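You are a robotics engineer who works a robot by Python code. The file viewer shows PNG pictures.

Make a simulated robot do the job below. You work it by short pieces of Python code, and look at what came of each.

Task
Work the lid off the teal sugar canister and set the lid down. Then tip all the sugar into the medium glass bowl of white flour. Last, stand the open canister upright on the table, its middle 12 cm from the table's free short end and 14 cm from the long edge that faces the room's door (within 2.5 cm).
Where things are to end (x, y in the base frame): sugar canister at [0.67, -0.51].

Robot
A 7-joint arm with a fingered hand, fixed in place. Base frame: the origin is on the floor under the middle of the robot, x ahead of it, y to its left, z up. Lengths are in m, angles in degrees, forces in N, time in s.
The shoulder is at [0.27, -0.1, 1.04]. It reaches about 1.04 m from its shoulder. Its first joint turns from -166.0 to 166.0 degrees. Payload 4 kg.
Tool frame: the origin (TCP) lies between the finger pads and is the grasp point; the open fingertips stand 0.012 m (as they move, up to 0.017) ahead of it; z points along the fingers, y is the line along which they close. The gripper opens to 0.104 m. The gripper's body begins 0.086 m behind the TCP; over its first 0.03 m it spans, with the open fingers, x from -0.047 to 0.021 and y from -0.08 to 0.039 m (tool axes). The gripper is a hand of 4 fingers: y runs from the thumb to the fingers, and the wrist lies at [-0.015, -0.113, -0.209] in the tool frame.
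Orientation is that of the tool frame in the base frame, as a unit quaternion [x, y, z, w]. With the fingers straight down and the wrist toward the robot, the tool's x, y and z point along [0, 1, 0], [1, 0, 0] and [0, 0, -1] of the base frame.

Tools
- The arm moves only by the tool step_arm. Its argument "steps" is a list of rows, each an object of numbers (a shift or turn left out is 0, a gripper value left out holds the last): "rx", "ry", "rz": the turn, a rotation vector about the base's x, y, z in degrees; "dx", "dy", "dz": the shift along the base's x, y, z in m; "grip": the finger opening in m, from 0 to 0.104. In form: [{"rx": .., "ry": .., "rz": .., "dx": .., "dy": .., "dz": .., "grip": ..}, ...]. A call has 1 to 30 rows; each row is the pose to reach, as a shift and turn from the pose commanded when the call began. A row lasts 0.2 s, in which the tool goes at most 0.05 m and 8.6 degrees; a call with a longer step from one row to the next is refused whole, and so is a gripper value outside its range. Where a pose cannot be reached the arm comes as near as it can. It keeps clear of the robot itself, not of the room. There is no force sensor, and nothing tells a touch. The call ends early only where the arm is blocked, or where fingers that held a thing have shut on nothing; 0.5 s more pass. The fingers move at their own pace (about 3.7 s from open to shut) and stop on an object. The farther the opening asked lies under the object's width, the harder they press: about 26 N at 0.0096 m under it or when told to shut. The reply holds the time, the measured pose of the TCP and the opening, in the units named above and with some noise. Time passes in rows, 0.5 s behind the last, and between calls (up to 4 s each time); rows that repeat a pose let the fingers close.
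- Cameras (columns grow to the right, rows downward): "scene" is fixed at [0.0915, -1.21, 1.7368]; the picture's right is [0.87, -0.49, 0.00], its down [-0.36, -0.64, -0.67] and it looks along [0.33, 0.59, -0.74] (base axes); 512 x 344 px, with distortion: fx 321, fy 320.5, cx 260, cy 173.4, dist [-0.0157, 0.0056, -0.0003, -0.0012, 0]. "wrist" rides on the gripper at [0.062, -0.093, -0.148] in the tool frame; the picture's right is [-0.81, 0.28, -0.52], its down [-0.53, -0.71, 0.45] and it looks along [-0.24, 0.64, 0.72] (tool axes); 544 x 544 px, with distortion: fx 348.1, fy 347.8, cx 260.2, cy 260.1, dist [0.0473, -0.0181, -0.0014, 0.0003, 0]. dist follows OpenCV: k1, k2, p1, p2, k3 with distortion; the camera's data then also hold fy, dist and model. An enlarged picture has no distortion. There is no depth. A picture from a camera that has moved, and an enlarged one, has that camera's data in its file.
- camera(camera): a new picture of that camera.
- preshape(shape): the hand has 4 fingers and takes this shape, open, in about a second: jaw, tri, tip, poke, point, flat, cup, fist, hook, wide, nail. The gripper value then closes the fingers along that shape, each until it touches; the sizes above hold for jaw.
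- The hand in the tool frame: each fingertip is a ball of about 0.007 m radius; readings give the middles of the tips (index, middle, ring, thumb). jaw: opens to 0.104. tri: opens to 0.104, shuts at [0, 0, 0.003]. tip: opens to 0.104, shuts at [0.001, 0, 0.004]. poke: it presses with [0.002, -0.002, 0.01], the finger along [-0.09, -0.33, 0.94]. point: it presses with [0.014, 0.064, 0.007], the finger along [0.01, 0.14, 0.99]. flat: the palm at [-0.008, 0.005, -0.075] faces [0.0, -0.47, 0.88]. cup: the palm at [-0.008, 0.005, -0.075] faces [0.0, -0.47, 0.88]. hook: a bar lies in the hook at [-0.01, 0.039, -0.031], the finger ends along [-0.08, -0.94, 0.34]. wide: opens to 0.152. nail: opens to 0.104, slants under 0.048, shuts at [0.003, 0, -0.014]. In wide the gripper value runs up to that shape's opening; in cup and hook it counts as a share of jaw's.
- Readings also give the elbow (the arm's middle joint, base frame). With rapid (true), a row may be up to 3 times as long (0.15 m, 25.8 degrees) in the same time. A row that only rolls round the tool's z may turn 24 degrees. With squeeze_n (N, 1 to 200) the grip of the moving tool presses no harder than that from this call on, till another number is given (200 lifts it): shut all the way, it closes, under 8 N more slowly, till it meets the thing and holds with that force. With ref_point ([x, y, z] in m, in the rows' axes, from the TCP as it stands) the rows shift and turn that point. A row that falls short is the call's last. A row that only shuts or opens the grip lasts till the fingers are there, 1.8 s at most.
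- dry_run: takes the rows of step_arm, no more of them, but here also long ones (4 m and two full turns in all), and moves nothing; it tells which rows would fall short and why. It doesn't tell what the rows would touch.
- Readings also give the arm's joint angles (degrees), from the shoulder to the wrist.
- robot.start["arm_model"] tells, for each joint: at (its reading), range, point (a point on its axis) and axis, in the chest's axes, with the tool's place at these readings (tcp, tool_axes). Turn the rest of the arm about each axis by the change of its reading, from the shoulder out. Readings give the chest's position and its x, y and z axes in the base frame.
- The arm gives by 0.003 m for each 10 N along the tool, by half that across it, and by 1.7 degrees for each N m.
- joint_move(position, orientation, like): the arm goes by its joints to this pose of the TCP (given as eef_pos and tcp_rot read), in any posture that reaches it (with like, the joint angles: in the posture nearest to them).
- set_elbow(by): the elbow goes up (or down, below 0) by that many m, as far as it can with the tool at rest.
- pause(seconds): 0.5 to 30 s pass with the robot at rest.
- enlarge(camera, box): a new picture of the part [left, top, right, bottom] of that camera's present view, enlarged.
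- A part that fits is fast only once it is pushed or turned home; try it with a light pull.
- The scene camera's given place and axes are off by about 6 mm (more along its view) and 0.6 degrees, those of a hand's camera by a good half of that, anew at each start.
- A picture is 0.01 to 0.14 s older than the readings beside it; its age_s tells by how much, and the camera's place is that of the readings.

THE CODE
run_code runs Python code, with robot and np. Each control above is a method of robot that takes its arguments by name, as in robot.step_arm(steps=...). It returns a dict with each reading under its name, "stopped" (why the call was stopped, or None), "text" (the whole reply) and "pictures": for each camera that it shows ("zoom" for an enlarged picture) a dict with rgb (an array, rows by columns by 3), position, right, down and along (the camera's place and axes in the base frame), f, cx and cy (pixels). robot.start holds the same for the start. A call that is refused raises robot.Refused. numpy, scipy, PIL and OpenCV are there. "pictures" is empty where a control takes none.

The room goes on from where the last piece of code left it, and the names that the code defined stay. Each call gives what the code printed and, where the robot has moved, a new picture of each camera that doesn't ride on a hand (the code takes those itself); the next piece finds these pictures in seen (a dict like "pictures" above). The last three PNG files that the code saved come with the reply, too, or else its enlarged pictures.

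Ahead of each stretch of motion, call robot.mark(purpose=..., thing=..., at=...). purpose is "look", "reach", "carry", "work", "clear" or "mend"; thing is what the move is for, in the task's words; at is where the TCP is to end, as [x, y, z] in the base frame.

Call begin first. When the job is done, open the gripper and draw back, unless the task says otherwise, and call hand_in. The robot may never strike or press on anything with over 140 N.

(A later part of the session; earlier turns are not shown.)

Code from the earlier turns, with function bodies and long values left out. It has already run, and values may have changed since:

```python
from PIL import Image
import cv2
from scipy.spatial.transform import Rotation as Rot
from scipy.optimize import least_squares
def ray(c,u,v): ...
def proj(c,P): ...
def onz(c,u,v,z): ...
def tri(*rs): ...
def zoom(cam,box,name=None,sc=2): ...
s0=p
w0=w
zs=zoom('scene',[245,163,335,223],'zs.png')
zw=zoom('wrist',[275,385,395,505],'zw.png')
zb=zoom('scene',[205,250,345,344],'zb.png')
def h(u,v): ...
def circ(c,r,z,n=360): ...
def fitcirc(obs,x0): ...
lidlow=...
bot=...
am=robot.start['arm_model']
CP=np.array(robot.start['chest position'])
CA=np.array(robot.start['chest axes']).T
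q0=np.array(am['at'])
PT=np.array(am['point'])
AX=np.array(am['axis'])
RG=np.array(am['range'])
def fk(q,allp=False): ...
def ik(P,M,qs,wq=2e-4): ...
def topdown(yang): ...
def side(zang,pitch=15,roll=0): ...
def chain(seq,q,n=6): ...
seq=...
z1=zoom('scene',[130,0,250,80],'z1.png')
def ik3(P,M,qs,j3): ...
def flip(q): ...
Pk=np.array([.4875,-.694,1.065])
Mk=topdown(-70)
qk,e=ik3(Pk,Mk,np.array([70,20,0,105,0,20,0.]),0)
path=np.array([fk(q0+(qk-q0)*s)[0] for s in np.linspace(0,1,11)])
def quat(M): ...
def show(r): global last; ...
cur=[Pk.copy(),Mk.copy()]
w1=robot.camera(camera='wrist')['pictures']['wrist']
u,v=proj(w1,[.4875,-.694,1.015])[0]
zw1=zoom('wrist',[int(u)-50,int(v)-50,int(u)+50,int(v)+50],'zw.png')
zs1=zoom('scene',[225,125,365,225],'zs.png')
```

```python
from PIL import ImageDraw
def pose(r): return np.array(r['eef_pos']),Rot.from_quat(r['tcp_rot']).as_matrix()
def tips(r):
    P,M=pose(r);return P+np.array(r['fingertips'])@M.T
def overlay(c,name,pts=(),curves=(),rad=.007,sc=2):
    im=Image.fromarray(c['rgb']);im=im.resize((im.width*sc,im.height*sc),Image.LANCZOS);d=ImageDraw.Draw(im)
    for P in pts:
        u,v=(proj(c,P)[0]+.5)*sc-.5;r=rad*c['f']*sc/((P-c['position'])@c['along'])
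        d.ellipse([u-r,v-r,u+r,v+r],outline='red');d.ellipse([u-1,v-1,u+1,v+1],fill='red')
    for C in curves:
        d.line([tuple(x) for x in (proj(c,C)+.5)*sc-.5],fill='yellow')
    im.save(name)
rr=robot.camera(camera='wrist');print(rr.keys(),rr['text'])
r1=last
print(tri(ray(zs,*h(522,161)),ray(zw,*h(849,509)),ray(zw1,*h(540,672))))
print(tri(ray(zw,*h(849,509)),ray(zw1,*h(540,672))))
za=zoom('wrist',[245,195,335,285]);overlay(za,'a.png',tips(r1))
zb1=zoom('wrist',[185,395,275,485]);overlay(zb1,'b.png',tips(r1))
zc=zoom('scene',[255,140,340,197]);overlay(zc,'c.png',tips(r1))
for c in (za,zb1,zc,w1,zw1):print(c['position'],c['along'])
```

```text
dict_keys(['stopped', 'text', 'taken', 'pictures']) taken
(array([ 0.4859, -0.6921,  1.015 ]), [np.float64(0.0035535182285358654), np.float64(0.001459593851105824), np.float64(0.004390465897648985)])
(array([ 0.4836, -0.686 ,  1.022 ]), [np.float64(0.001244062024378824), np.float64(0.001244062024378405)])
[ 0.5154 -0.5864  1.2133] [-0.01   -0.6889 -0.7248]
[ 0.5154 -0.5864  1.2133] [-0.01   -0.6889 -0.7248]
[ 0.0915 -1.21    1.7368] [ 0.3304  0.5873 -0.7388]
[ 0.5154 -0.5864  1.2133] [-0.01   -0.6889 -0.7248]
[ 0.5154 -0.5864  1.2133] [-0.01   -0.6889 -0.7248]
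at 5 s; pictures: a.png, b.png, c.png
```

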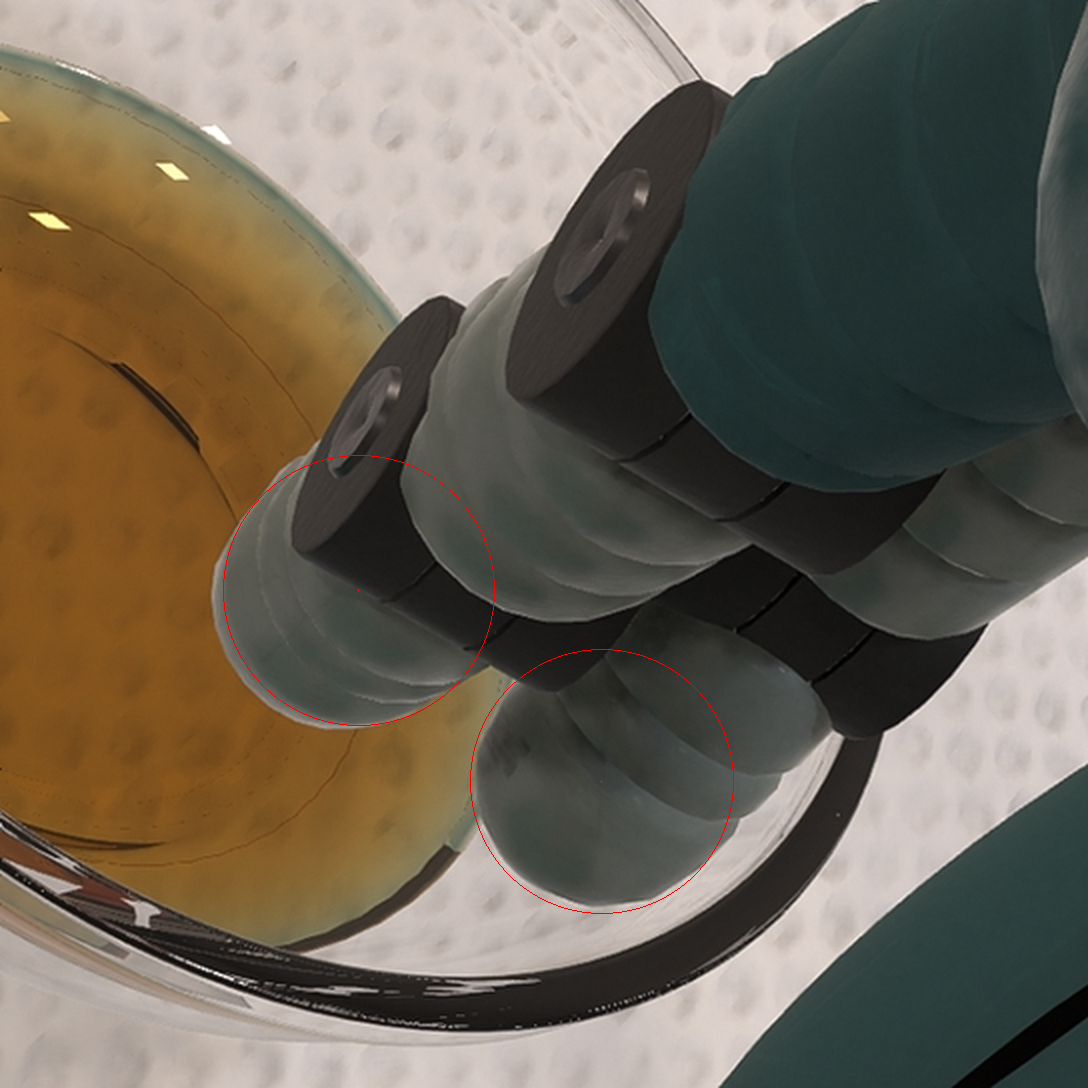

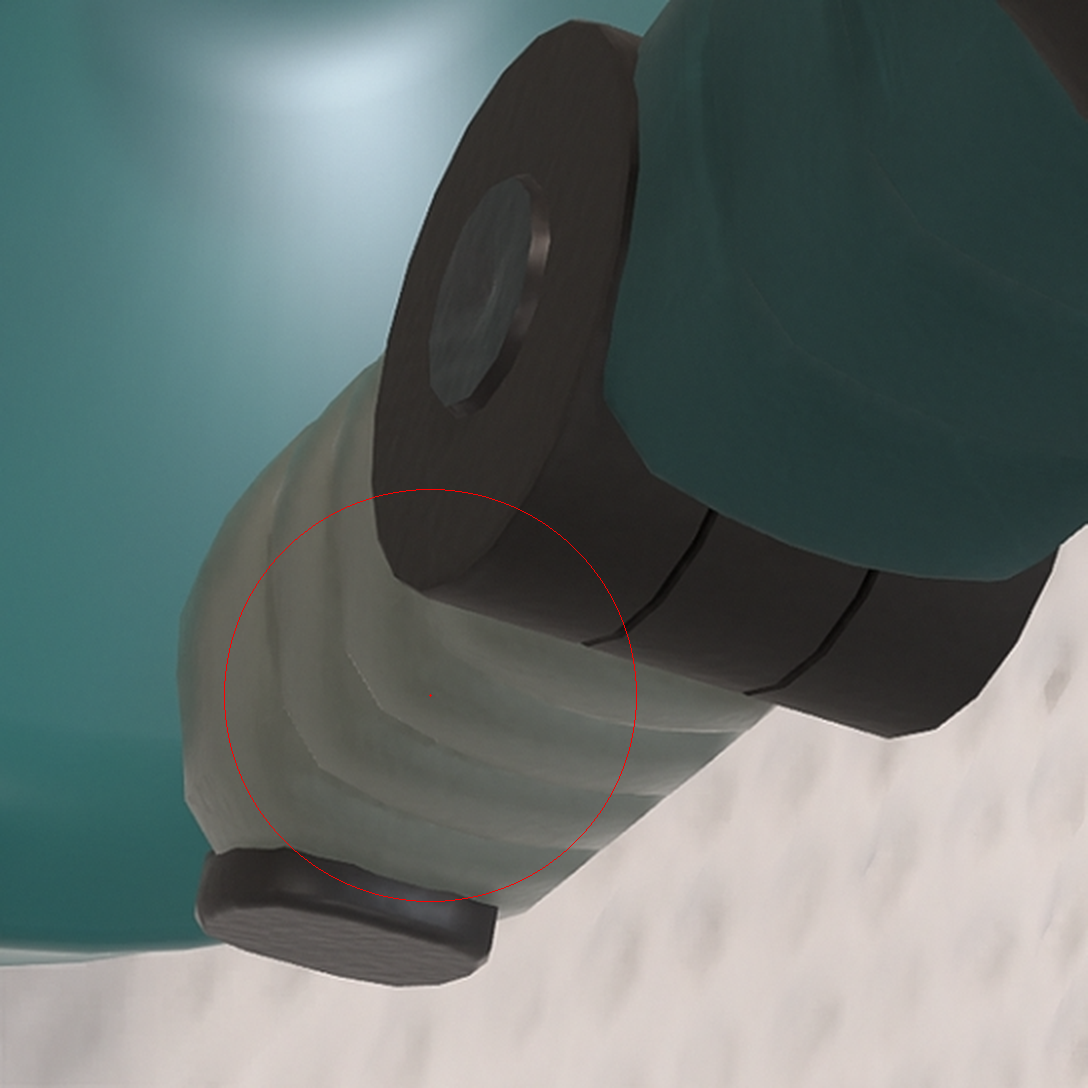

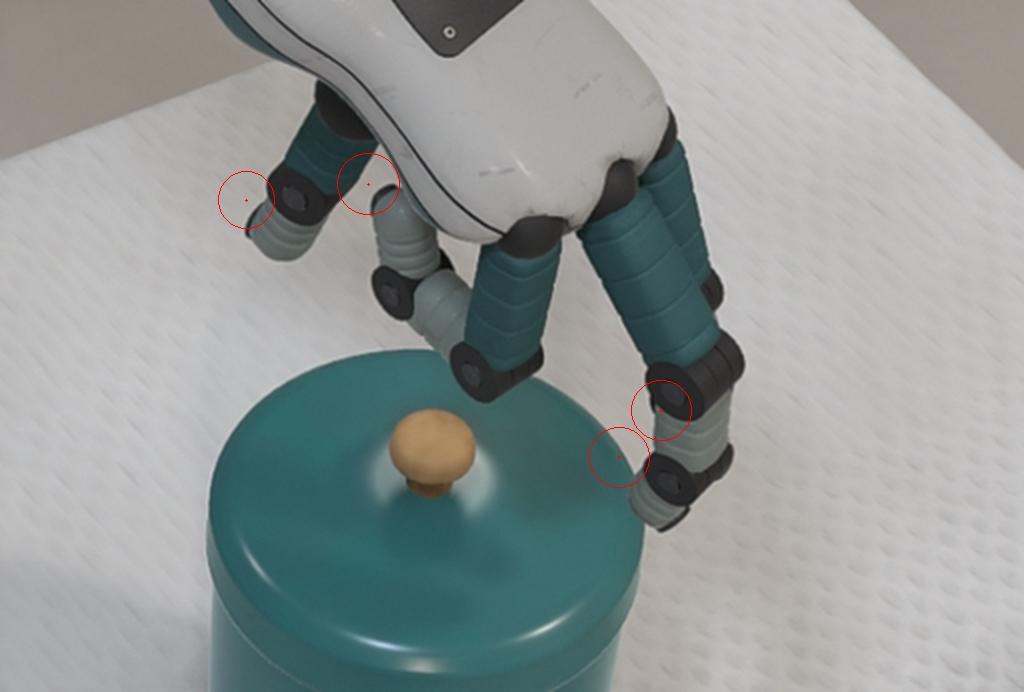

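```python
r0=robot.start
def corr(c,x):
    c=dict(c);B=np.stack([c['right'],c['down'],c['along']],1)
    B2=B@Rot.from_rotvec(x[3:6]).as_matrix()
    c['position']=np.array(c['position'])+B@x[:3];c['right'],c['down'],c['along']=B2.T;return c
def t3(u,v):return (u/3-.33,v/3-.33)
known=[('s',z1,h(476,470),tips(r0)[3],.0015),('s',z1,h(838,416),tips(r0)[2],.0015),
('s',zc,h(279,231),tips(r1)[3],.001),('s',zc,h(657,499),tips(r1)[1],.001),('s',zc,h(401,214),tips(r1)[2],.0015),
('w',za,h(348,594),tips(r1)[0],.0007),('w',za,h(604,776),tips(r1)[1],.0007),('w',zb1,h(415,690),tips(r1)[3],.001)]
free={'knob':[('s',zs,h(522,161)),('s',zc,h(432,446)),('w',zw,h(849,509)),('w',zw1,h(540,672))],
'corner':[('s',s0,t3(947,392)),('w',w0,h(461,486))],
'speck':[('s',s0,t3(886,738)),('w',w0,h(711,1020))],
'spoon':[('s',zs1,h(760,578)),('w',w1,h(268,519))],
'ferrule':[('s',zb,h(157,93)),('w',w1,h(758,1060))]}
names=list(free)
def res(x):
    xs={'s':x[:6],'w':x[6:12]};out=[x[:3]/[.005,.005,.009],x[3:6]/np.radians(.5),x[6:9]/[.003,.003,.005],x[9:12]/np.radians(.3)]
    for k,c,uv,P,sg in known:
        o,d=ray(corr(c,xs[k]),*uv);out.append(np.cross(P-o,d)/sg)
    for i,n in enumerate(names):
        P=x[12+3*i:15+3*i]
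        for k,c,uv in free[n]:
            o,d=ray(corr(c,xs[k]),*uv);out.append(np.cross(P-o,d)/(.0005+.0012*np.linalg.norm(P-o)))
    return np.concatenate(out)
x0=np.r_[np.zeros(12),np.concatenate([tri(*[ray(c,*uv) for k,c,uv in free[n]])[0] for n in names])]
sol=least_squares(res,x0,x_scale=.003);XS=sol.x[:6];XW=sol.x[6:12]
sd=np.sqrt(np.diag(np.linalg.inv(sol.jac.T@sol.jac)))
print(XS,XW,sol.cost)
for i,n in enumerate(names):print(n,sol.x[12+3*i:15+3*i],sd[12+3*i:15+3*i])
S=lambda c:corr(c,XS);W=lambda c:corr(c,XW)
print(fitcirc([(S(zs),lidlow[0][1]),(W(zw),lidlow[1][1])],[.487,-.693,.98,.05]))
print(fitcirc([(S(zs),bot[0][1]),(W(zw),bot[1][1])],[.487,-.693,.85,.05]))
```

```text
[-0.0021 -0.003   0.0095  0.0052 -0.0055 -0.0075] [ 0.0008  0.0006  0.001   0.0023 -0.0025  0.0009] 3.880123950389766
knob [ 0.4841 -0.6852  1.0221] [0.0007 0.0009 0.0014]
corner [ 0.8039 -0.3962  0.8629] [0.0037 0.0022 0.0042]
speck [ 0.4302 -0.8149  0.8631] [0.0017 0.0018 0.003 ]
spoon [ 0.5996 -0.7663  0.8838] [0.0015 0.0015 0.0028]
ferrule [ 0.2195 -0.7724  0.8786] [0.0017 0.0013 0.0022]
(array([ 0.4838, -0.6855,  0.9837,  0.0548]), np.float64(0.00048472191261851594))
(array([ 0.4845, -0.6856,  0.8647,  0.0524]), np.float64(0.0004628521426493504))
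at 5 s; pictures: none, as the robot has not moved
```

```python
def rows_for(poses,base=None):
    P0,M0=base if base else cur;rows=[]
    for P,M,g in poses:
        rv=np.degrees(Rot.from_matrix(M@M0.T).as_rotvec());d=np.array(P)-P0
        r=dict(dx=float(d[0]),dy=float(d[1]),dz=float(d[2]),rx=float(rv[0]),ry=float(rv[1]),rz=float(rv[2]))
        if g is not None:r['grip']=float(g)
        rows.append(r)
    return rows
def ease(s):return s*s*(3-2*s)
def seg(A,B,n,g=None,e=ease):
    rv=Rot.from_matrix(B[1]@A[1].T).as_rotvec()
    return [(np.array(A[0])+(np.array(B[0])-np.array(A[0]))*e(s),Rot.from_rotvec(rv*e(s)).as_matrix()@A[1],g) for s in np.linspace(0,1,n+1)[1:]]
def run(poses,**kw):
    r=robot.step_arm(steps=rows_for(poses),**kw);show(r)
    if r['stopped'] is None: cur[0],cur[1]=np.array(poses[-1][0]),poses[-1][1]
    else:
        print(r['text']);cur[0],cur[1]=pose(r)
    return r
def wristpic(name='w.png'):
    w=robot.camera(camera='wrist')['pictures']['wrist'];Image.fromarray(w['rgb']).resize((1088,1088),Image.LANCZOS).save(name);return w
robot.mark(purpose='reach',thing='lid of the sugar canister',at=[.4843,-.6853,1.025])
r2=run(seg(cur,([.4845,-.6852,1.025],Mk),9,.040))
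w2=wristpic();zs2=zoom('scene',[245,160,335,222],'zs.png')
overlay(W(w2),'w.png',list(tips(r2)[[0,1,3]])+[np.array([.4841,-.6852,1.0221])])
```

```text
{'stopped': None, 'time_s': 6.7, 'eef_pos': [0.4844, -0.6841, 1.0252], 'tcp_rot': [0.985, 0.174, -0.001, 0.0], 'width': 0.0384, 'shape': 'tri', 'fingertips': [[0.0088, 0.0252, 0.0037], [-0.0082, 0.0268, 0.0044], [-0.0251, -0.0069, -0.055], [0.0004, -0.0277, 0.0025]], 'joint angles': [71.2, 19.5, -0.5, 106.7, 3.8, 16.8, -4.9]}
at 7 s; pictures: scene, zs.png, w.png
```

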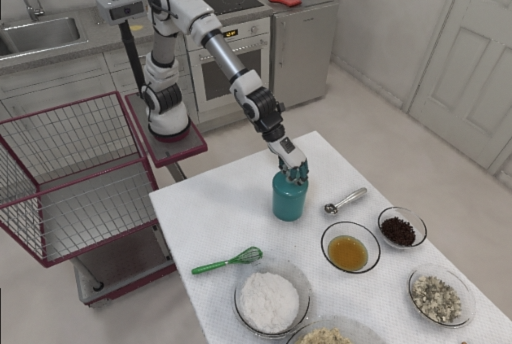

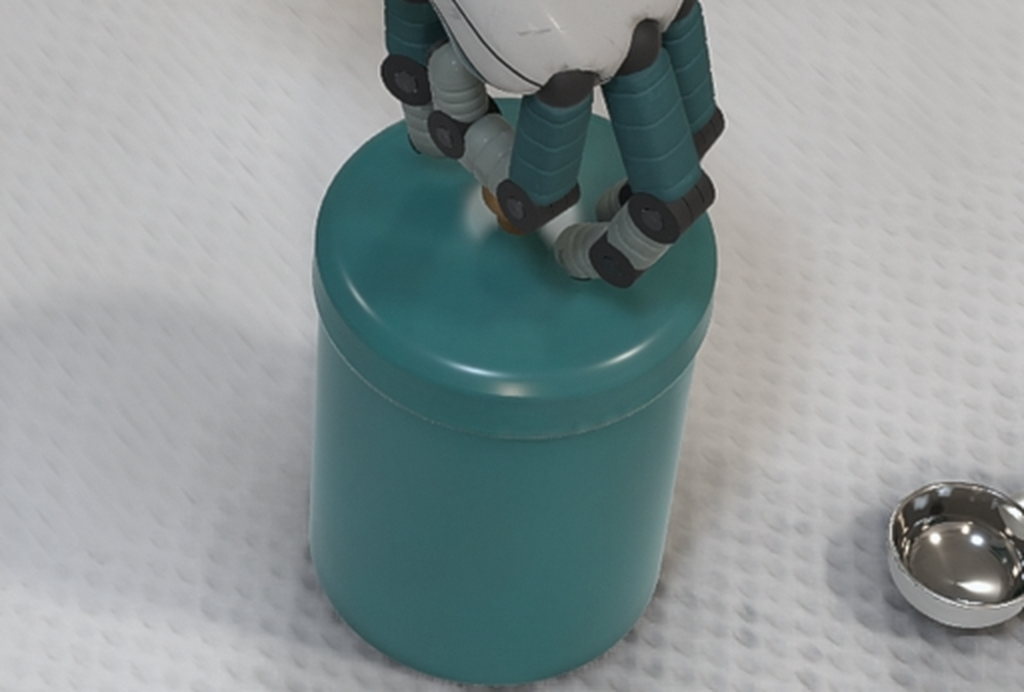

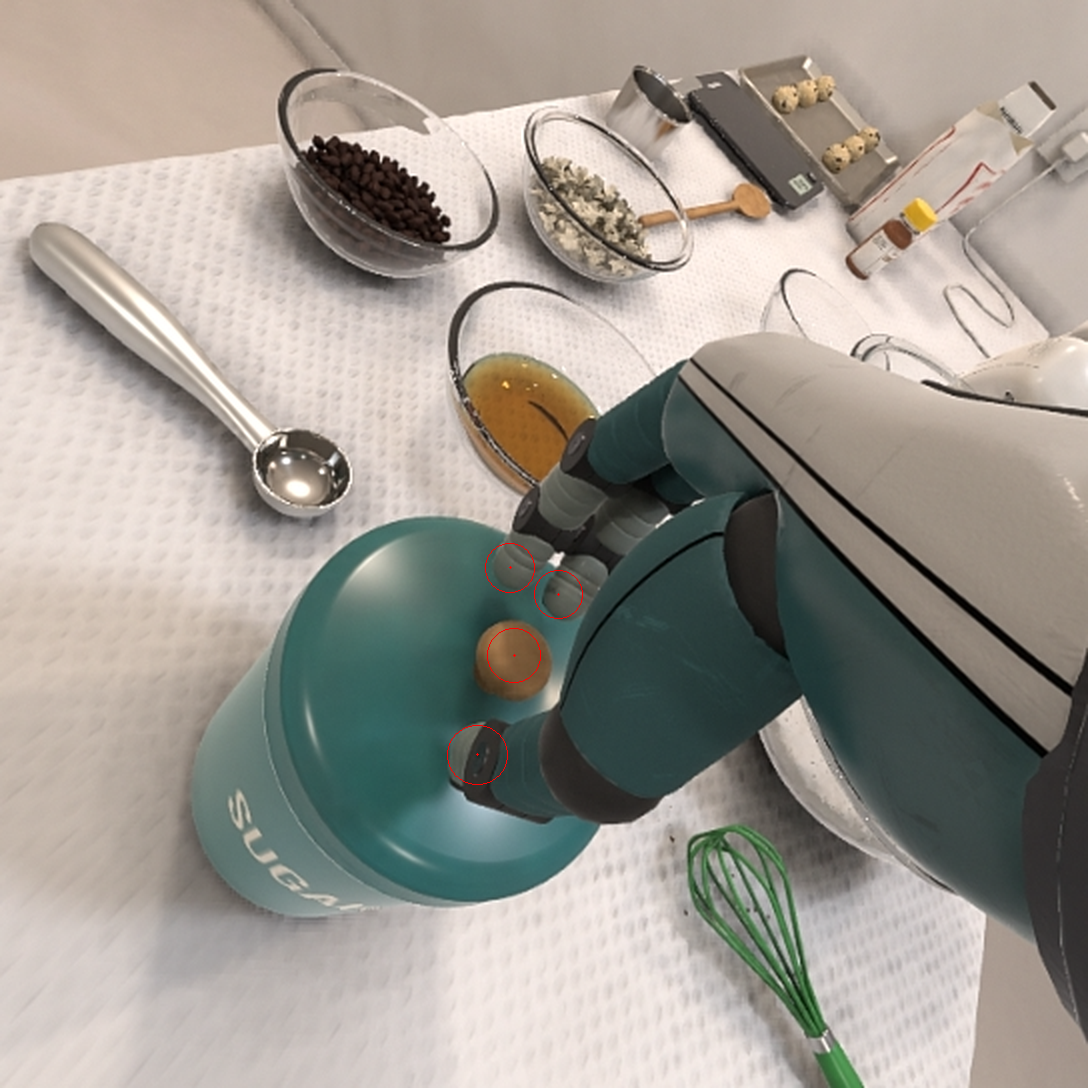

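```python
Pg=np.array([.4845,-.6852,1.0222])
robot.mark(purpose='reach',thing='lid of the sugar canister',at=Pg.tolist())
r3=run([(Pg,Mk,.030),(Pg,Mk,0.0)])
zs3=zoom('scene',[245,160,335,222],'zs3.png');w3=wristpic()
assert r3['width']>.008
robot.mark(purpose='work',thing='lid of the sugar canister',at=(Pg+[0,0,.010]).tolist())
r4=run(seg(cur,(Pg+[0,0,.010],Mk),5))
zs4=zoom('scene',[245,160,335,222],'zs4.png');w4=wristpic()
```

```text
{'stopped': None, 'time_s': 8.7, 'eef_pos': [0.4836, -0.6847, 1.0236], 'tcp_rot': [0.985, 0.174, -0.001, -0.001], 'width': 0.0132, 'shape': 'tri', 'fingertips': [[0.0084, 0.013, 0.0037], [-0.0091, 0.0133, 0.0022], [-0.0244, -0.0071, -0.0603], [0.0007, -0.0156, 0.0031]], 'joint angles': [71.2, 19.7, -0.5, 106.8, 3.8, 16.5, -4.9]}
{'stopped': None, 'time_s': 9.9, 'eef_pos': [0.4856, -0.6847, 1.0327], 'tcp_rot': [0.985, 0.174, -0.001, 0.0], 'width': 0.0103, 'shape': 'tri', 'fingertips': [[0.0096, 0.0109, 0.0038], [-0.0103, 0.0126, 0.0043], [-0.025, -0.0042, -0.0665], [0.0016, -0.0134, 0.0017]], 'joint angles': [71.1, 19.1, -0.6, 106.1, 3.7, 17.7, -4.8]}
at 10 s; pictures: scene, zs3.png, zs4.png, w.png
```

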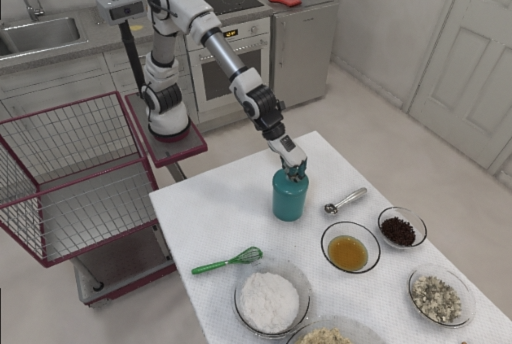

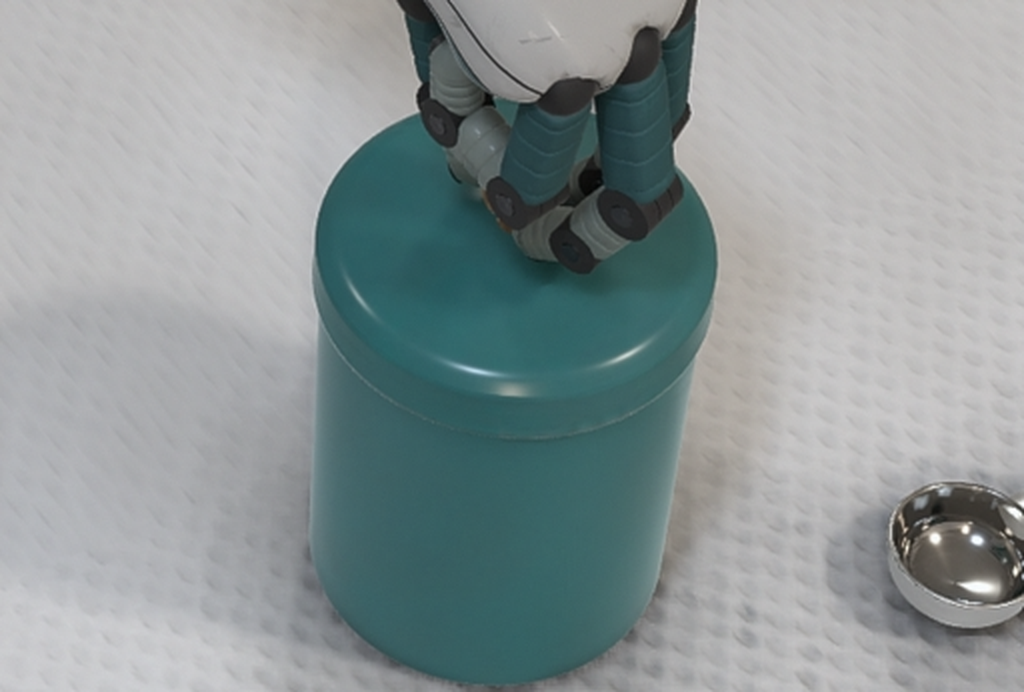

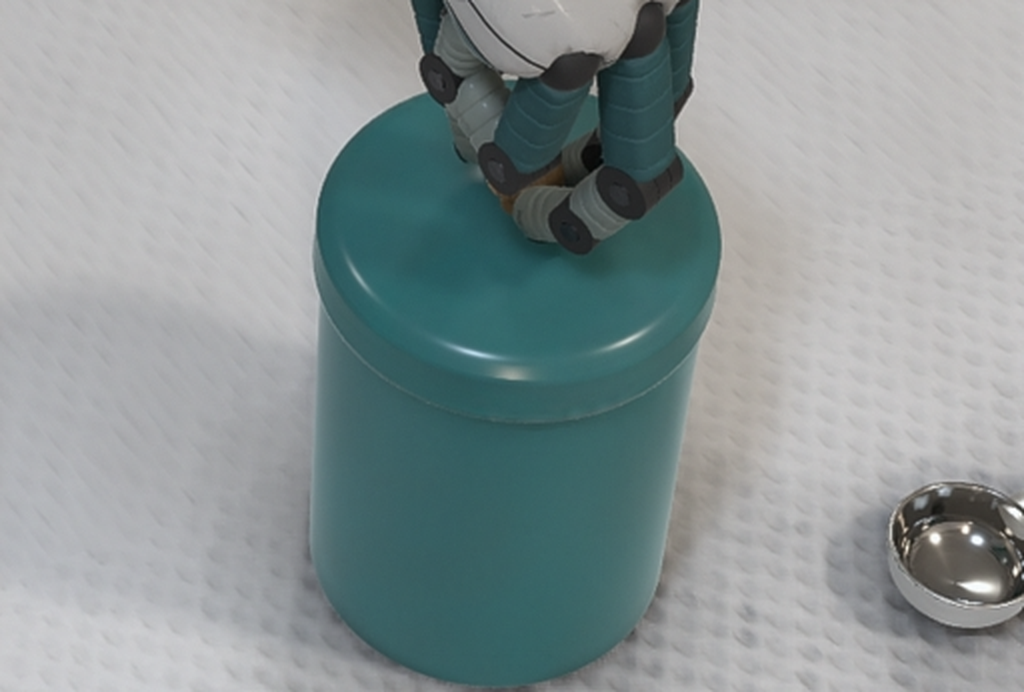

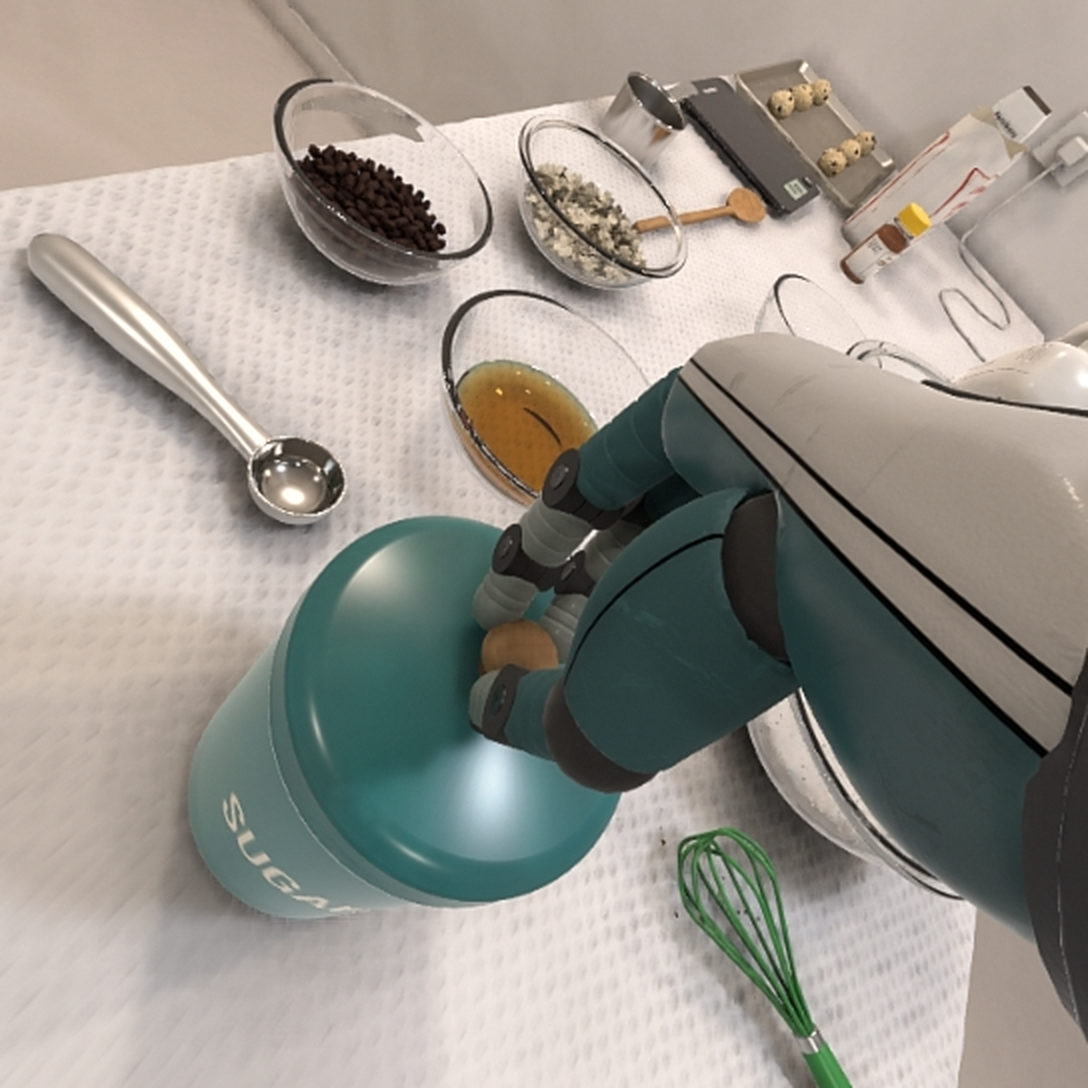

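```python
robot.mark(purpose='work',thing='lid of the sugar canister',at=(Pg+[0,0,.05]).tolist())
r5=run(seg(cur,(Pg+[0,0,.05],Mk),6))
zs5=zoom('scene',[235,145,345,225],'zs5.png');w5=wristpic()
def bez(pts,s):
    pts=[np.array(p,float) for p in pts]
    while len(pts)>1:pts=[a+(b-a)*s for a,b in zip(pts,pts[1:])]
    return pts[0]
def curve(pts,M0,M1,n,g=None,e=ease,er=None):
    rv=Rot.from_matrix(M1@M0.T).as_rotvec();er=er or e
    return [(bez(pts,e(s)),Rot.from_rotvec(rv*er(s)).as_matrix()@M0,g) for s in np.linspace(0,1,n+1)[1:]]
PL=np.array([.25,-.60,.9005]);ML=topdown(-94)
lidpath=curve([cur[0],[.40,-.655,1.10],[.25,-.60,1.10],[.25,-.60,.97],PL+[0,0,.0]],Mk,ML,18)
print(robot.dry_run(steps=rows_for(lidpath))['text'])
print(np.array([p[0] for p in lidpath]))
```

```text
{'stopped': None, 'time_s': 11.6, 'eef_pos': [0.4858, -0.6846, 1.0737], 'tcp_rot': [0.985, 0.174, -0.001, 0.0], 'width': 0.007, 'shape': 'tri', 'fingertips': [[0.0077, 0.0055, 0.0025], [-0.0047, 0.0115, 0.004], [-0.025, -0.0042, -0.0665], [0.0007, -0.0131, 0.0017]], 'joint angles': [70.5, 16.6, -1.4, 102.8, 3.4, 23.5, -4.4]}
every row is in reach
fingertips at the last pose, as now bent (base frame): [[0.259, -0.606, 0.898], [0.245, -0.612, 0.896], [0.225, -0.594, 0.966], [0.251, -0.587, 0.898]]
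[[ 0.4815 -0.6841  1.0732]
 [ 0.4725 -0.6809  1.0758]
 [ 0.4576 -0.6756  1.0794]
 [ 0.4372 -0.6682  1.0828]
 [ 0.4121 -0.6591  1.0849]
 [ 0.3838 -0.6488  1.084 ]
 [ 0.3546 -0.6382  1.0789]
 [ 0.3267 -0.628   1.0688]
 [ 0.3022 -0.6191  1.0533]
 [ 0.2825 -0.6119  1.0331]
 [ 0.2681 -0.6066  1.0097]
 [ 0.2588 -0.6032  0.985 ]
 [ 0.2536 -0.6013  0.9611]
 [ 0.2511 -0.6004  0.9399]
 [ 0.2502 -0.6001  0.9228]
 [ 0.25   -0.6     0.9104]
 [ 0.25   -0.6     0.903 ]
 [ 0.25   -0.6     0.9005]]
at 12 s; pictures: scene, zs5.png, w.png
```

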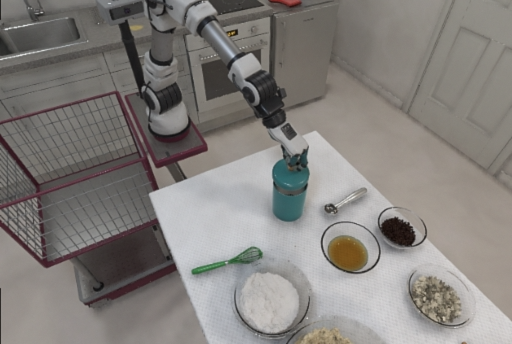

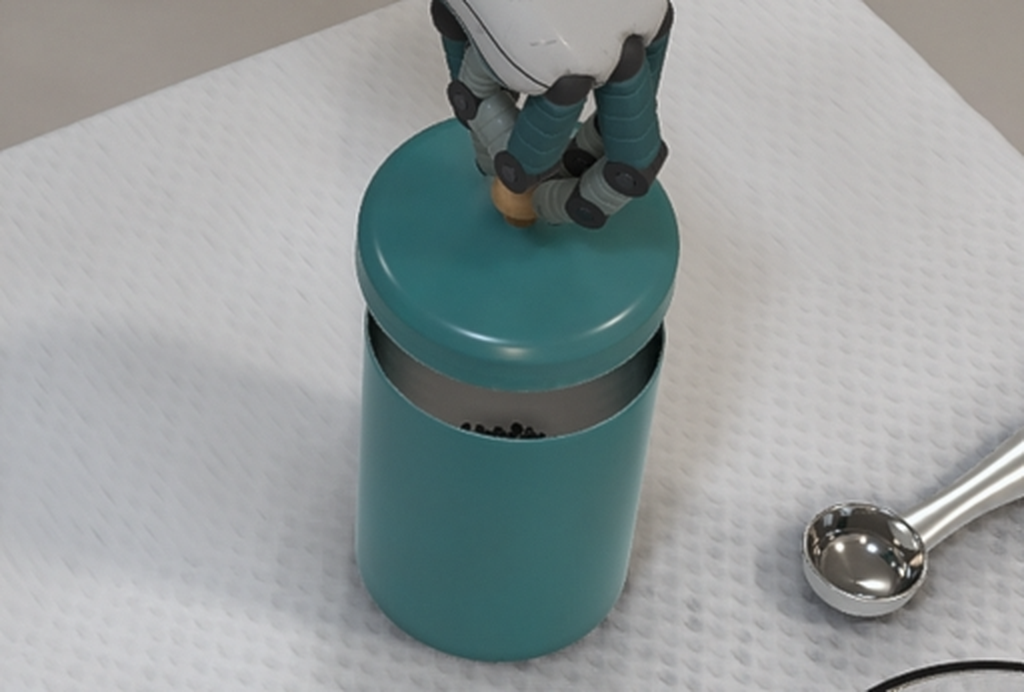

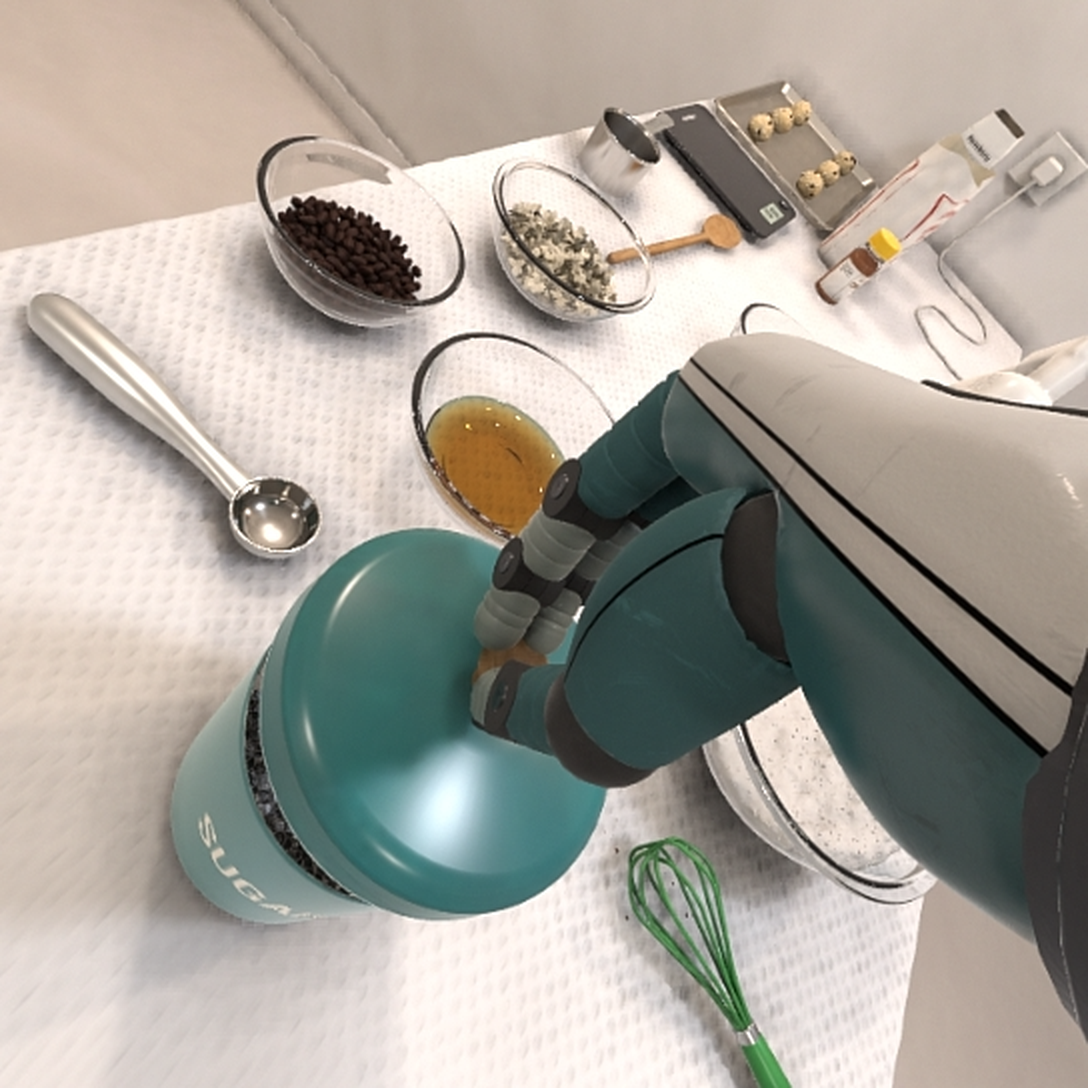

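```python
g1=zoom('wrist',[215,285,305,375],'g1.png')
g2=zoom('wrist',[105,350,195,440],'g2.png')
g3=zoom('scene',[260,155,322,197],'g3.png')
```

```text
at 12 s; pictures: g1.png, g2.png, g3.png
```

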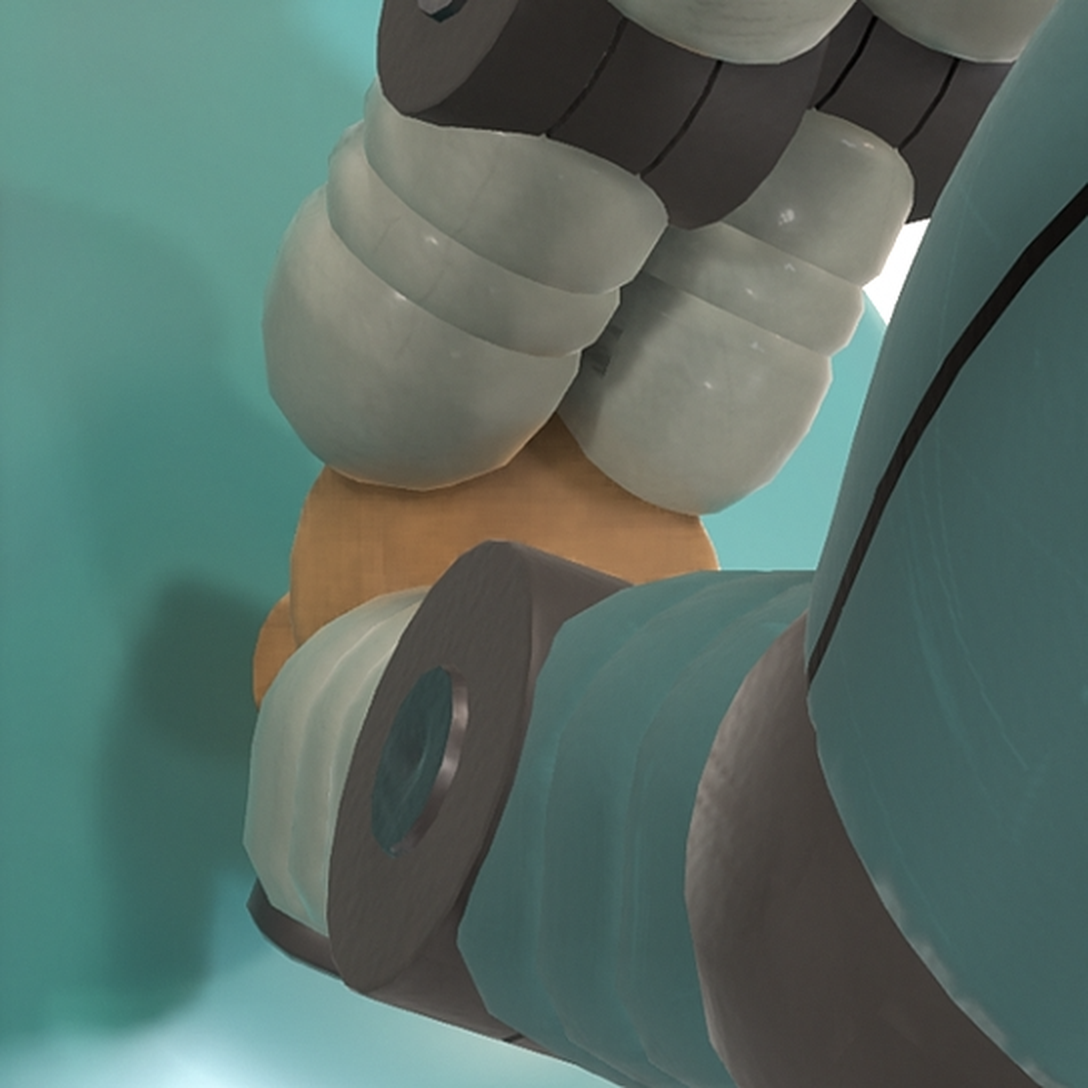

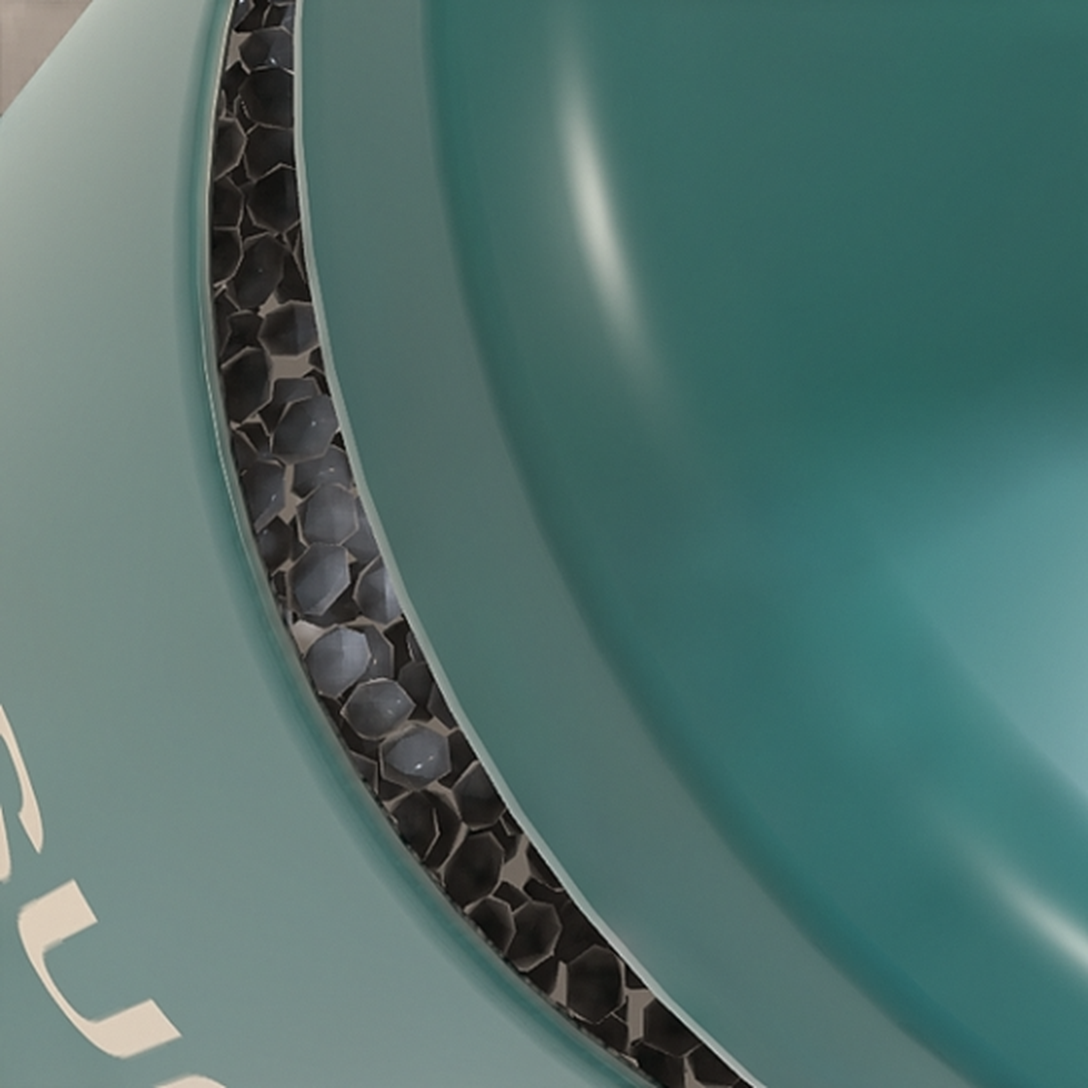

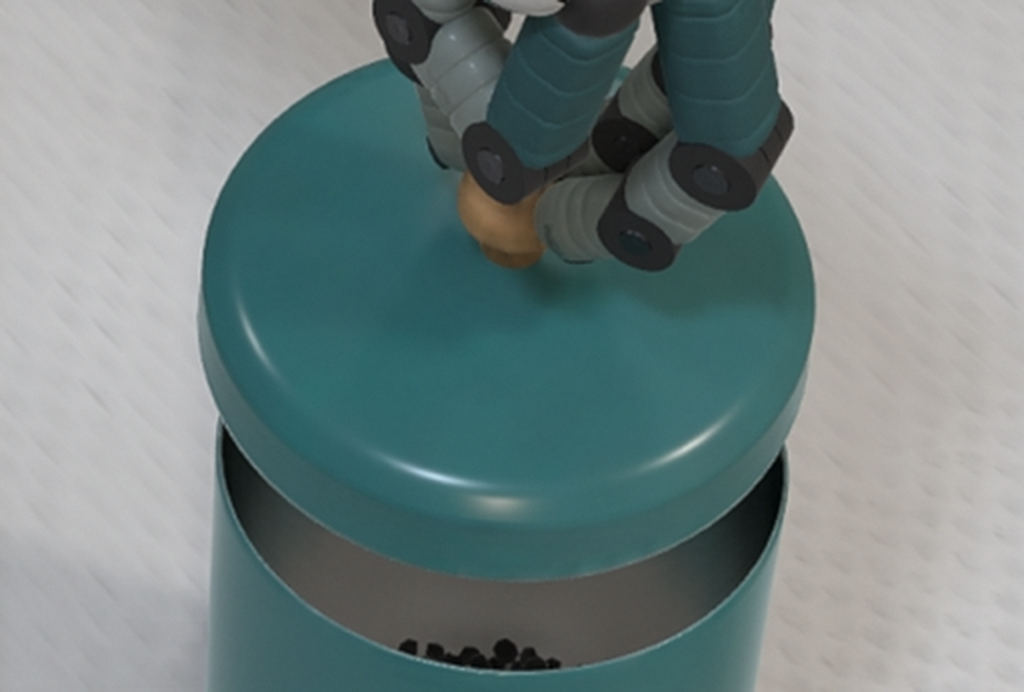

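```python
P5,M5=cur
K,e=tri(ray(W(g1),*h(505,620)),ray(S(g3),*h(512,205)));print(K,e,(K-P5)@M5)
def plane_hit(c,uv,C,n):
    o,d=ray(c,*uv);return o+d*((C-o)@n)/(d@n)
def fitdisc(obs,x0,R):
    def f(x):
        n=np.array([x[3],x[4],1.]);n/=np.linalg.norm(n)
        return np.array([np.linalg.norm(plane_hit(c,h(u,v),x[:3],n)-x[:3])-R for c,pts in obs for u,v in pts])
    r=least_squares(f,x0);return r.x,np.abs(r.fun).max()
x,e=fitdisc([(S(g3),[(207,385),(240,458),(300,516),(400,563),(500,580),(600,572),(700,532),(770,468)]),(W(g2),[(300,20),(301,200),(330,390),(400,590),(470,750),(570,890),(680,1015),(750,1080)])],[.485,-.685,1.03,0,0],.0548)
print(x,e,(x[:3]-P5)@M5)
print(fitcirc([(S(g3),[(222,470),(260,555),(330,620),(420,658),(520,672),(620,660),(700,622),(770,540)]),(W(g2),[(232,10),(208,200),(212,360),(250,530),(315,700),(400,840),(520,980),(640,1080)])],[.485,-.685,1.0,.053]))
rr=robot.camera(camera='wrist');w5b=rr['pictures']['wrist']
d=np.abs(w5b['rgb'].astype(int)-w5['rgb']).sum(2);Image.fromarray(np.clip(d*3,0,255).astype('uint8')).resize((1088,1088)).save('d.png')
```

```text
[ 0.4805 -0.6862  1.0654] [np.float64(0.000399567228541796), np.float64(0.00039956722854170626)] [-0.0041 -0.0004  0.0068]
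[ 0.4823 -0.6851  1.0279 -0.0516 -0.01  ] 0.00019351435491243157 [-0.002  -0.0009  0.0443]
(array([ 0.4833, -0.6866,  0.998 ,  0.052 ]), np.float64(0.0002748191722759738))
at 12 s; pictures: d.png
```

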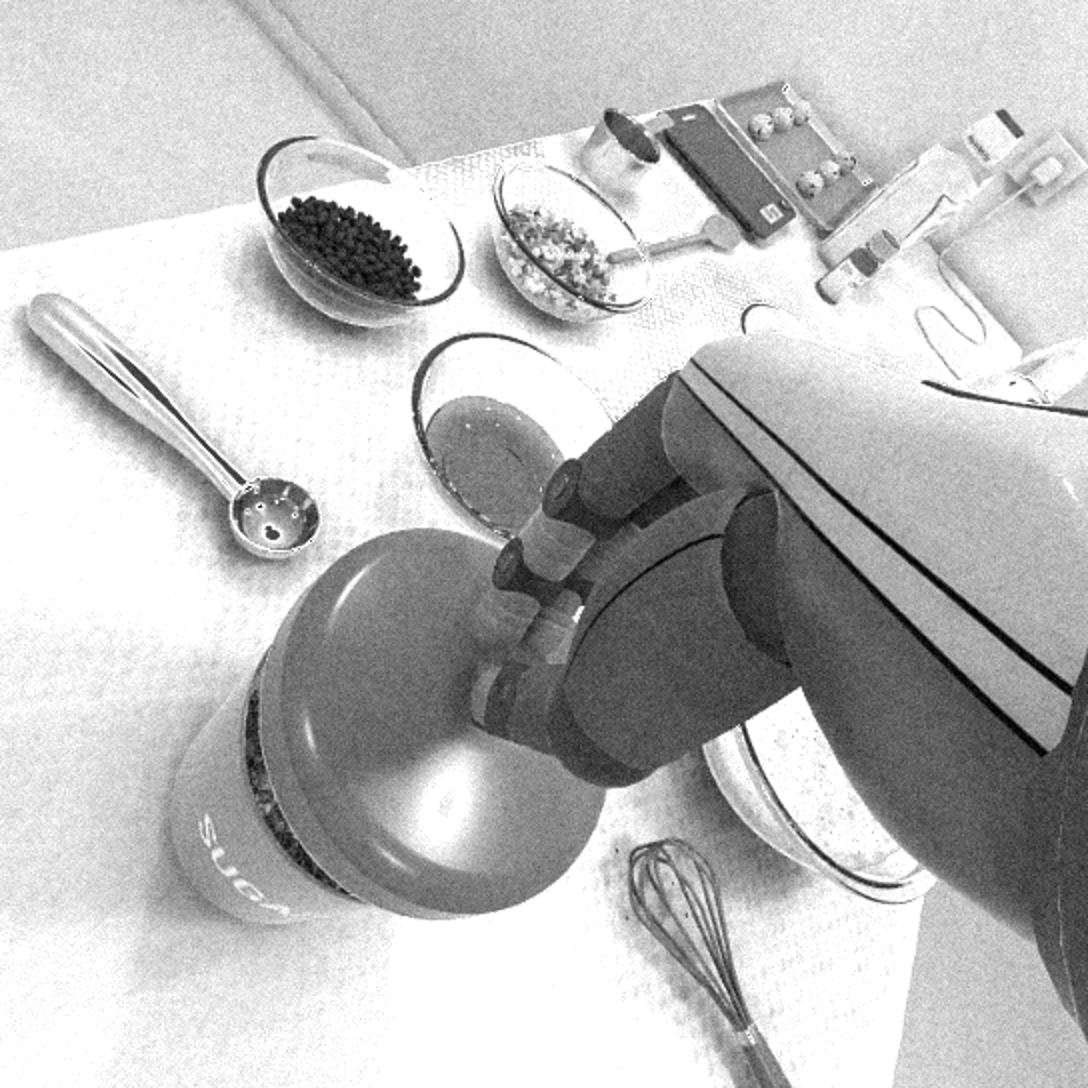

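```python
def flow(a,b):
    A=cv2.cvtColor(a['rgb'],cv2.COLOR_RGB2GRAY).astype('float32');B=cv2.cvtColor(b['rgb'],cv2.COLOR_RGB2GRAY).astype('float32')
    return A,B
for i in range(8):
    g2b=zoom('wrist',[105,350,195,440])
g1b=zoom('wrist',[215,285,305,375],'g1b.png')
g3b=zoom('scene',[260,155,322,197],'g3b.png')
A,B=flow(g2,g2b);A=(A-A.mean())/A.std();B=(B-B.mean())/B.std()
Image.fromarray(np.clip(np.stack([A,B,B],-1)*50+128,0,255).astype('uint8')).resize((1088,1088)).save('d.png')
print(robot.dry_run(steps=rows_for(lidpath))['text'])
```

```text
every row is in reach
fingertips at the last pose, as now bent (base frame): [[0.259, -0.606, 0.898], [0.245, -0.612, 0.896], [0.225, -0.594, 0.966], [0.251, -0.587, 0.898]]
at 12 s; pictures: scene, g1b.png, g3b.png, d.png
```

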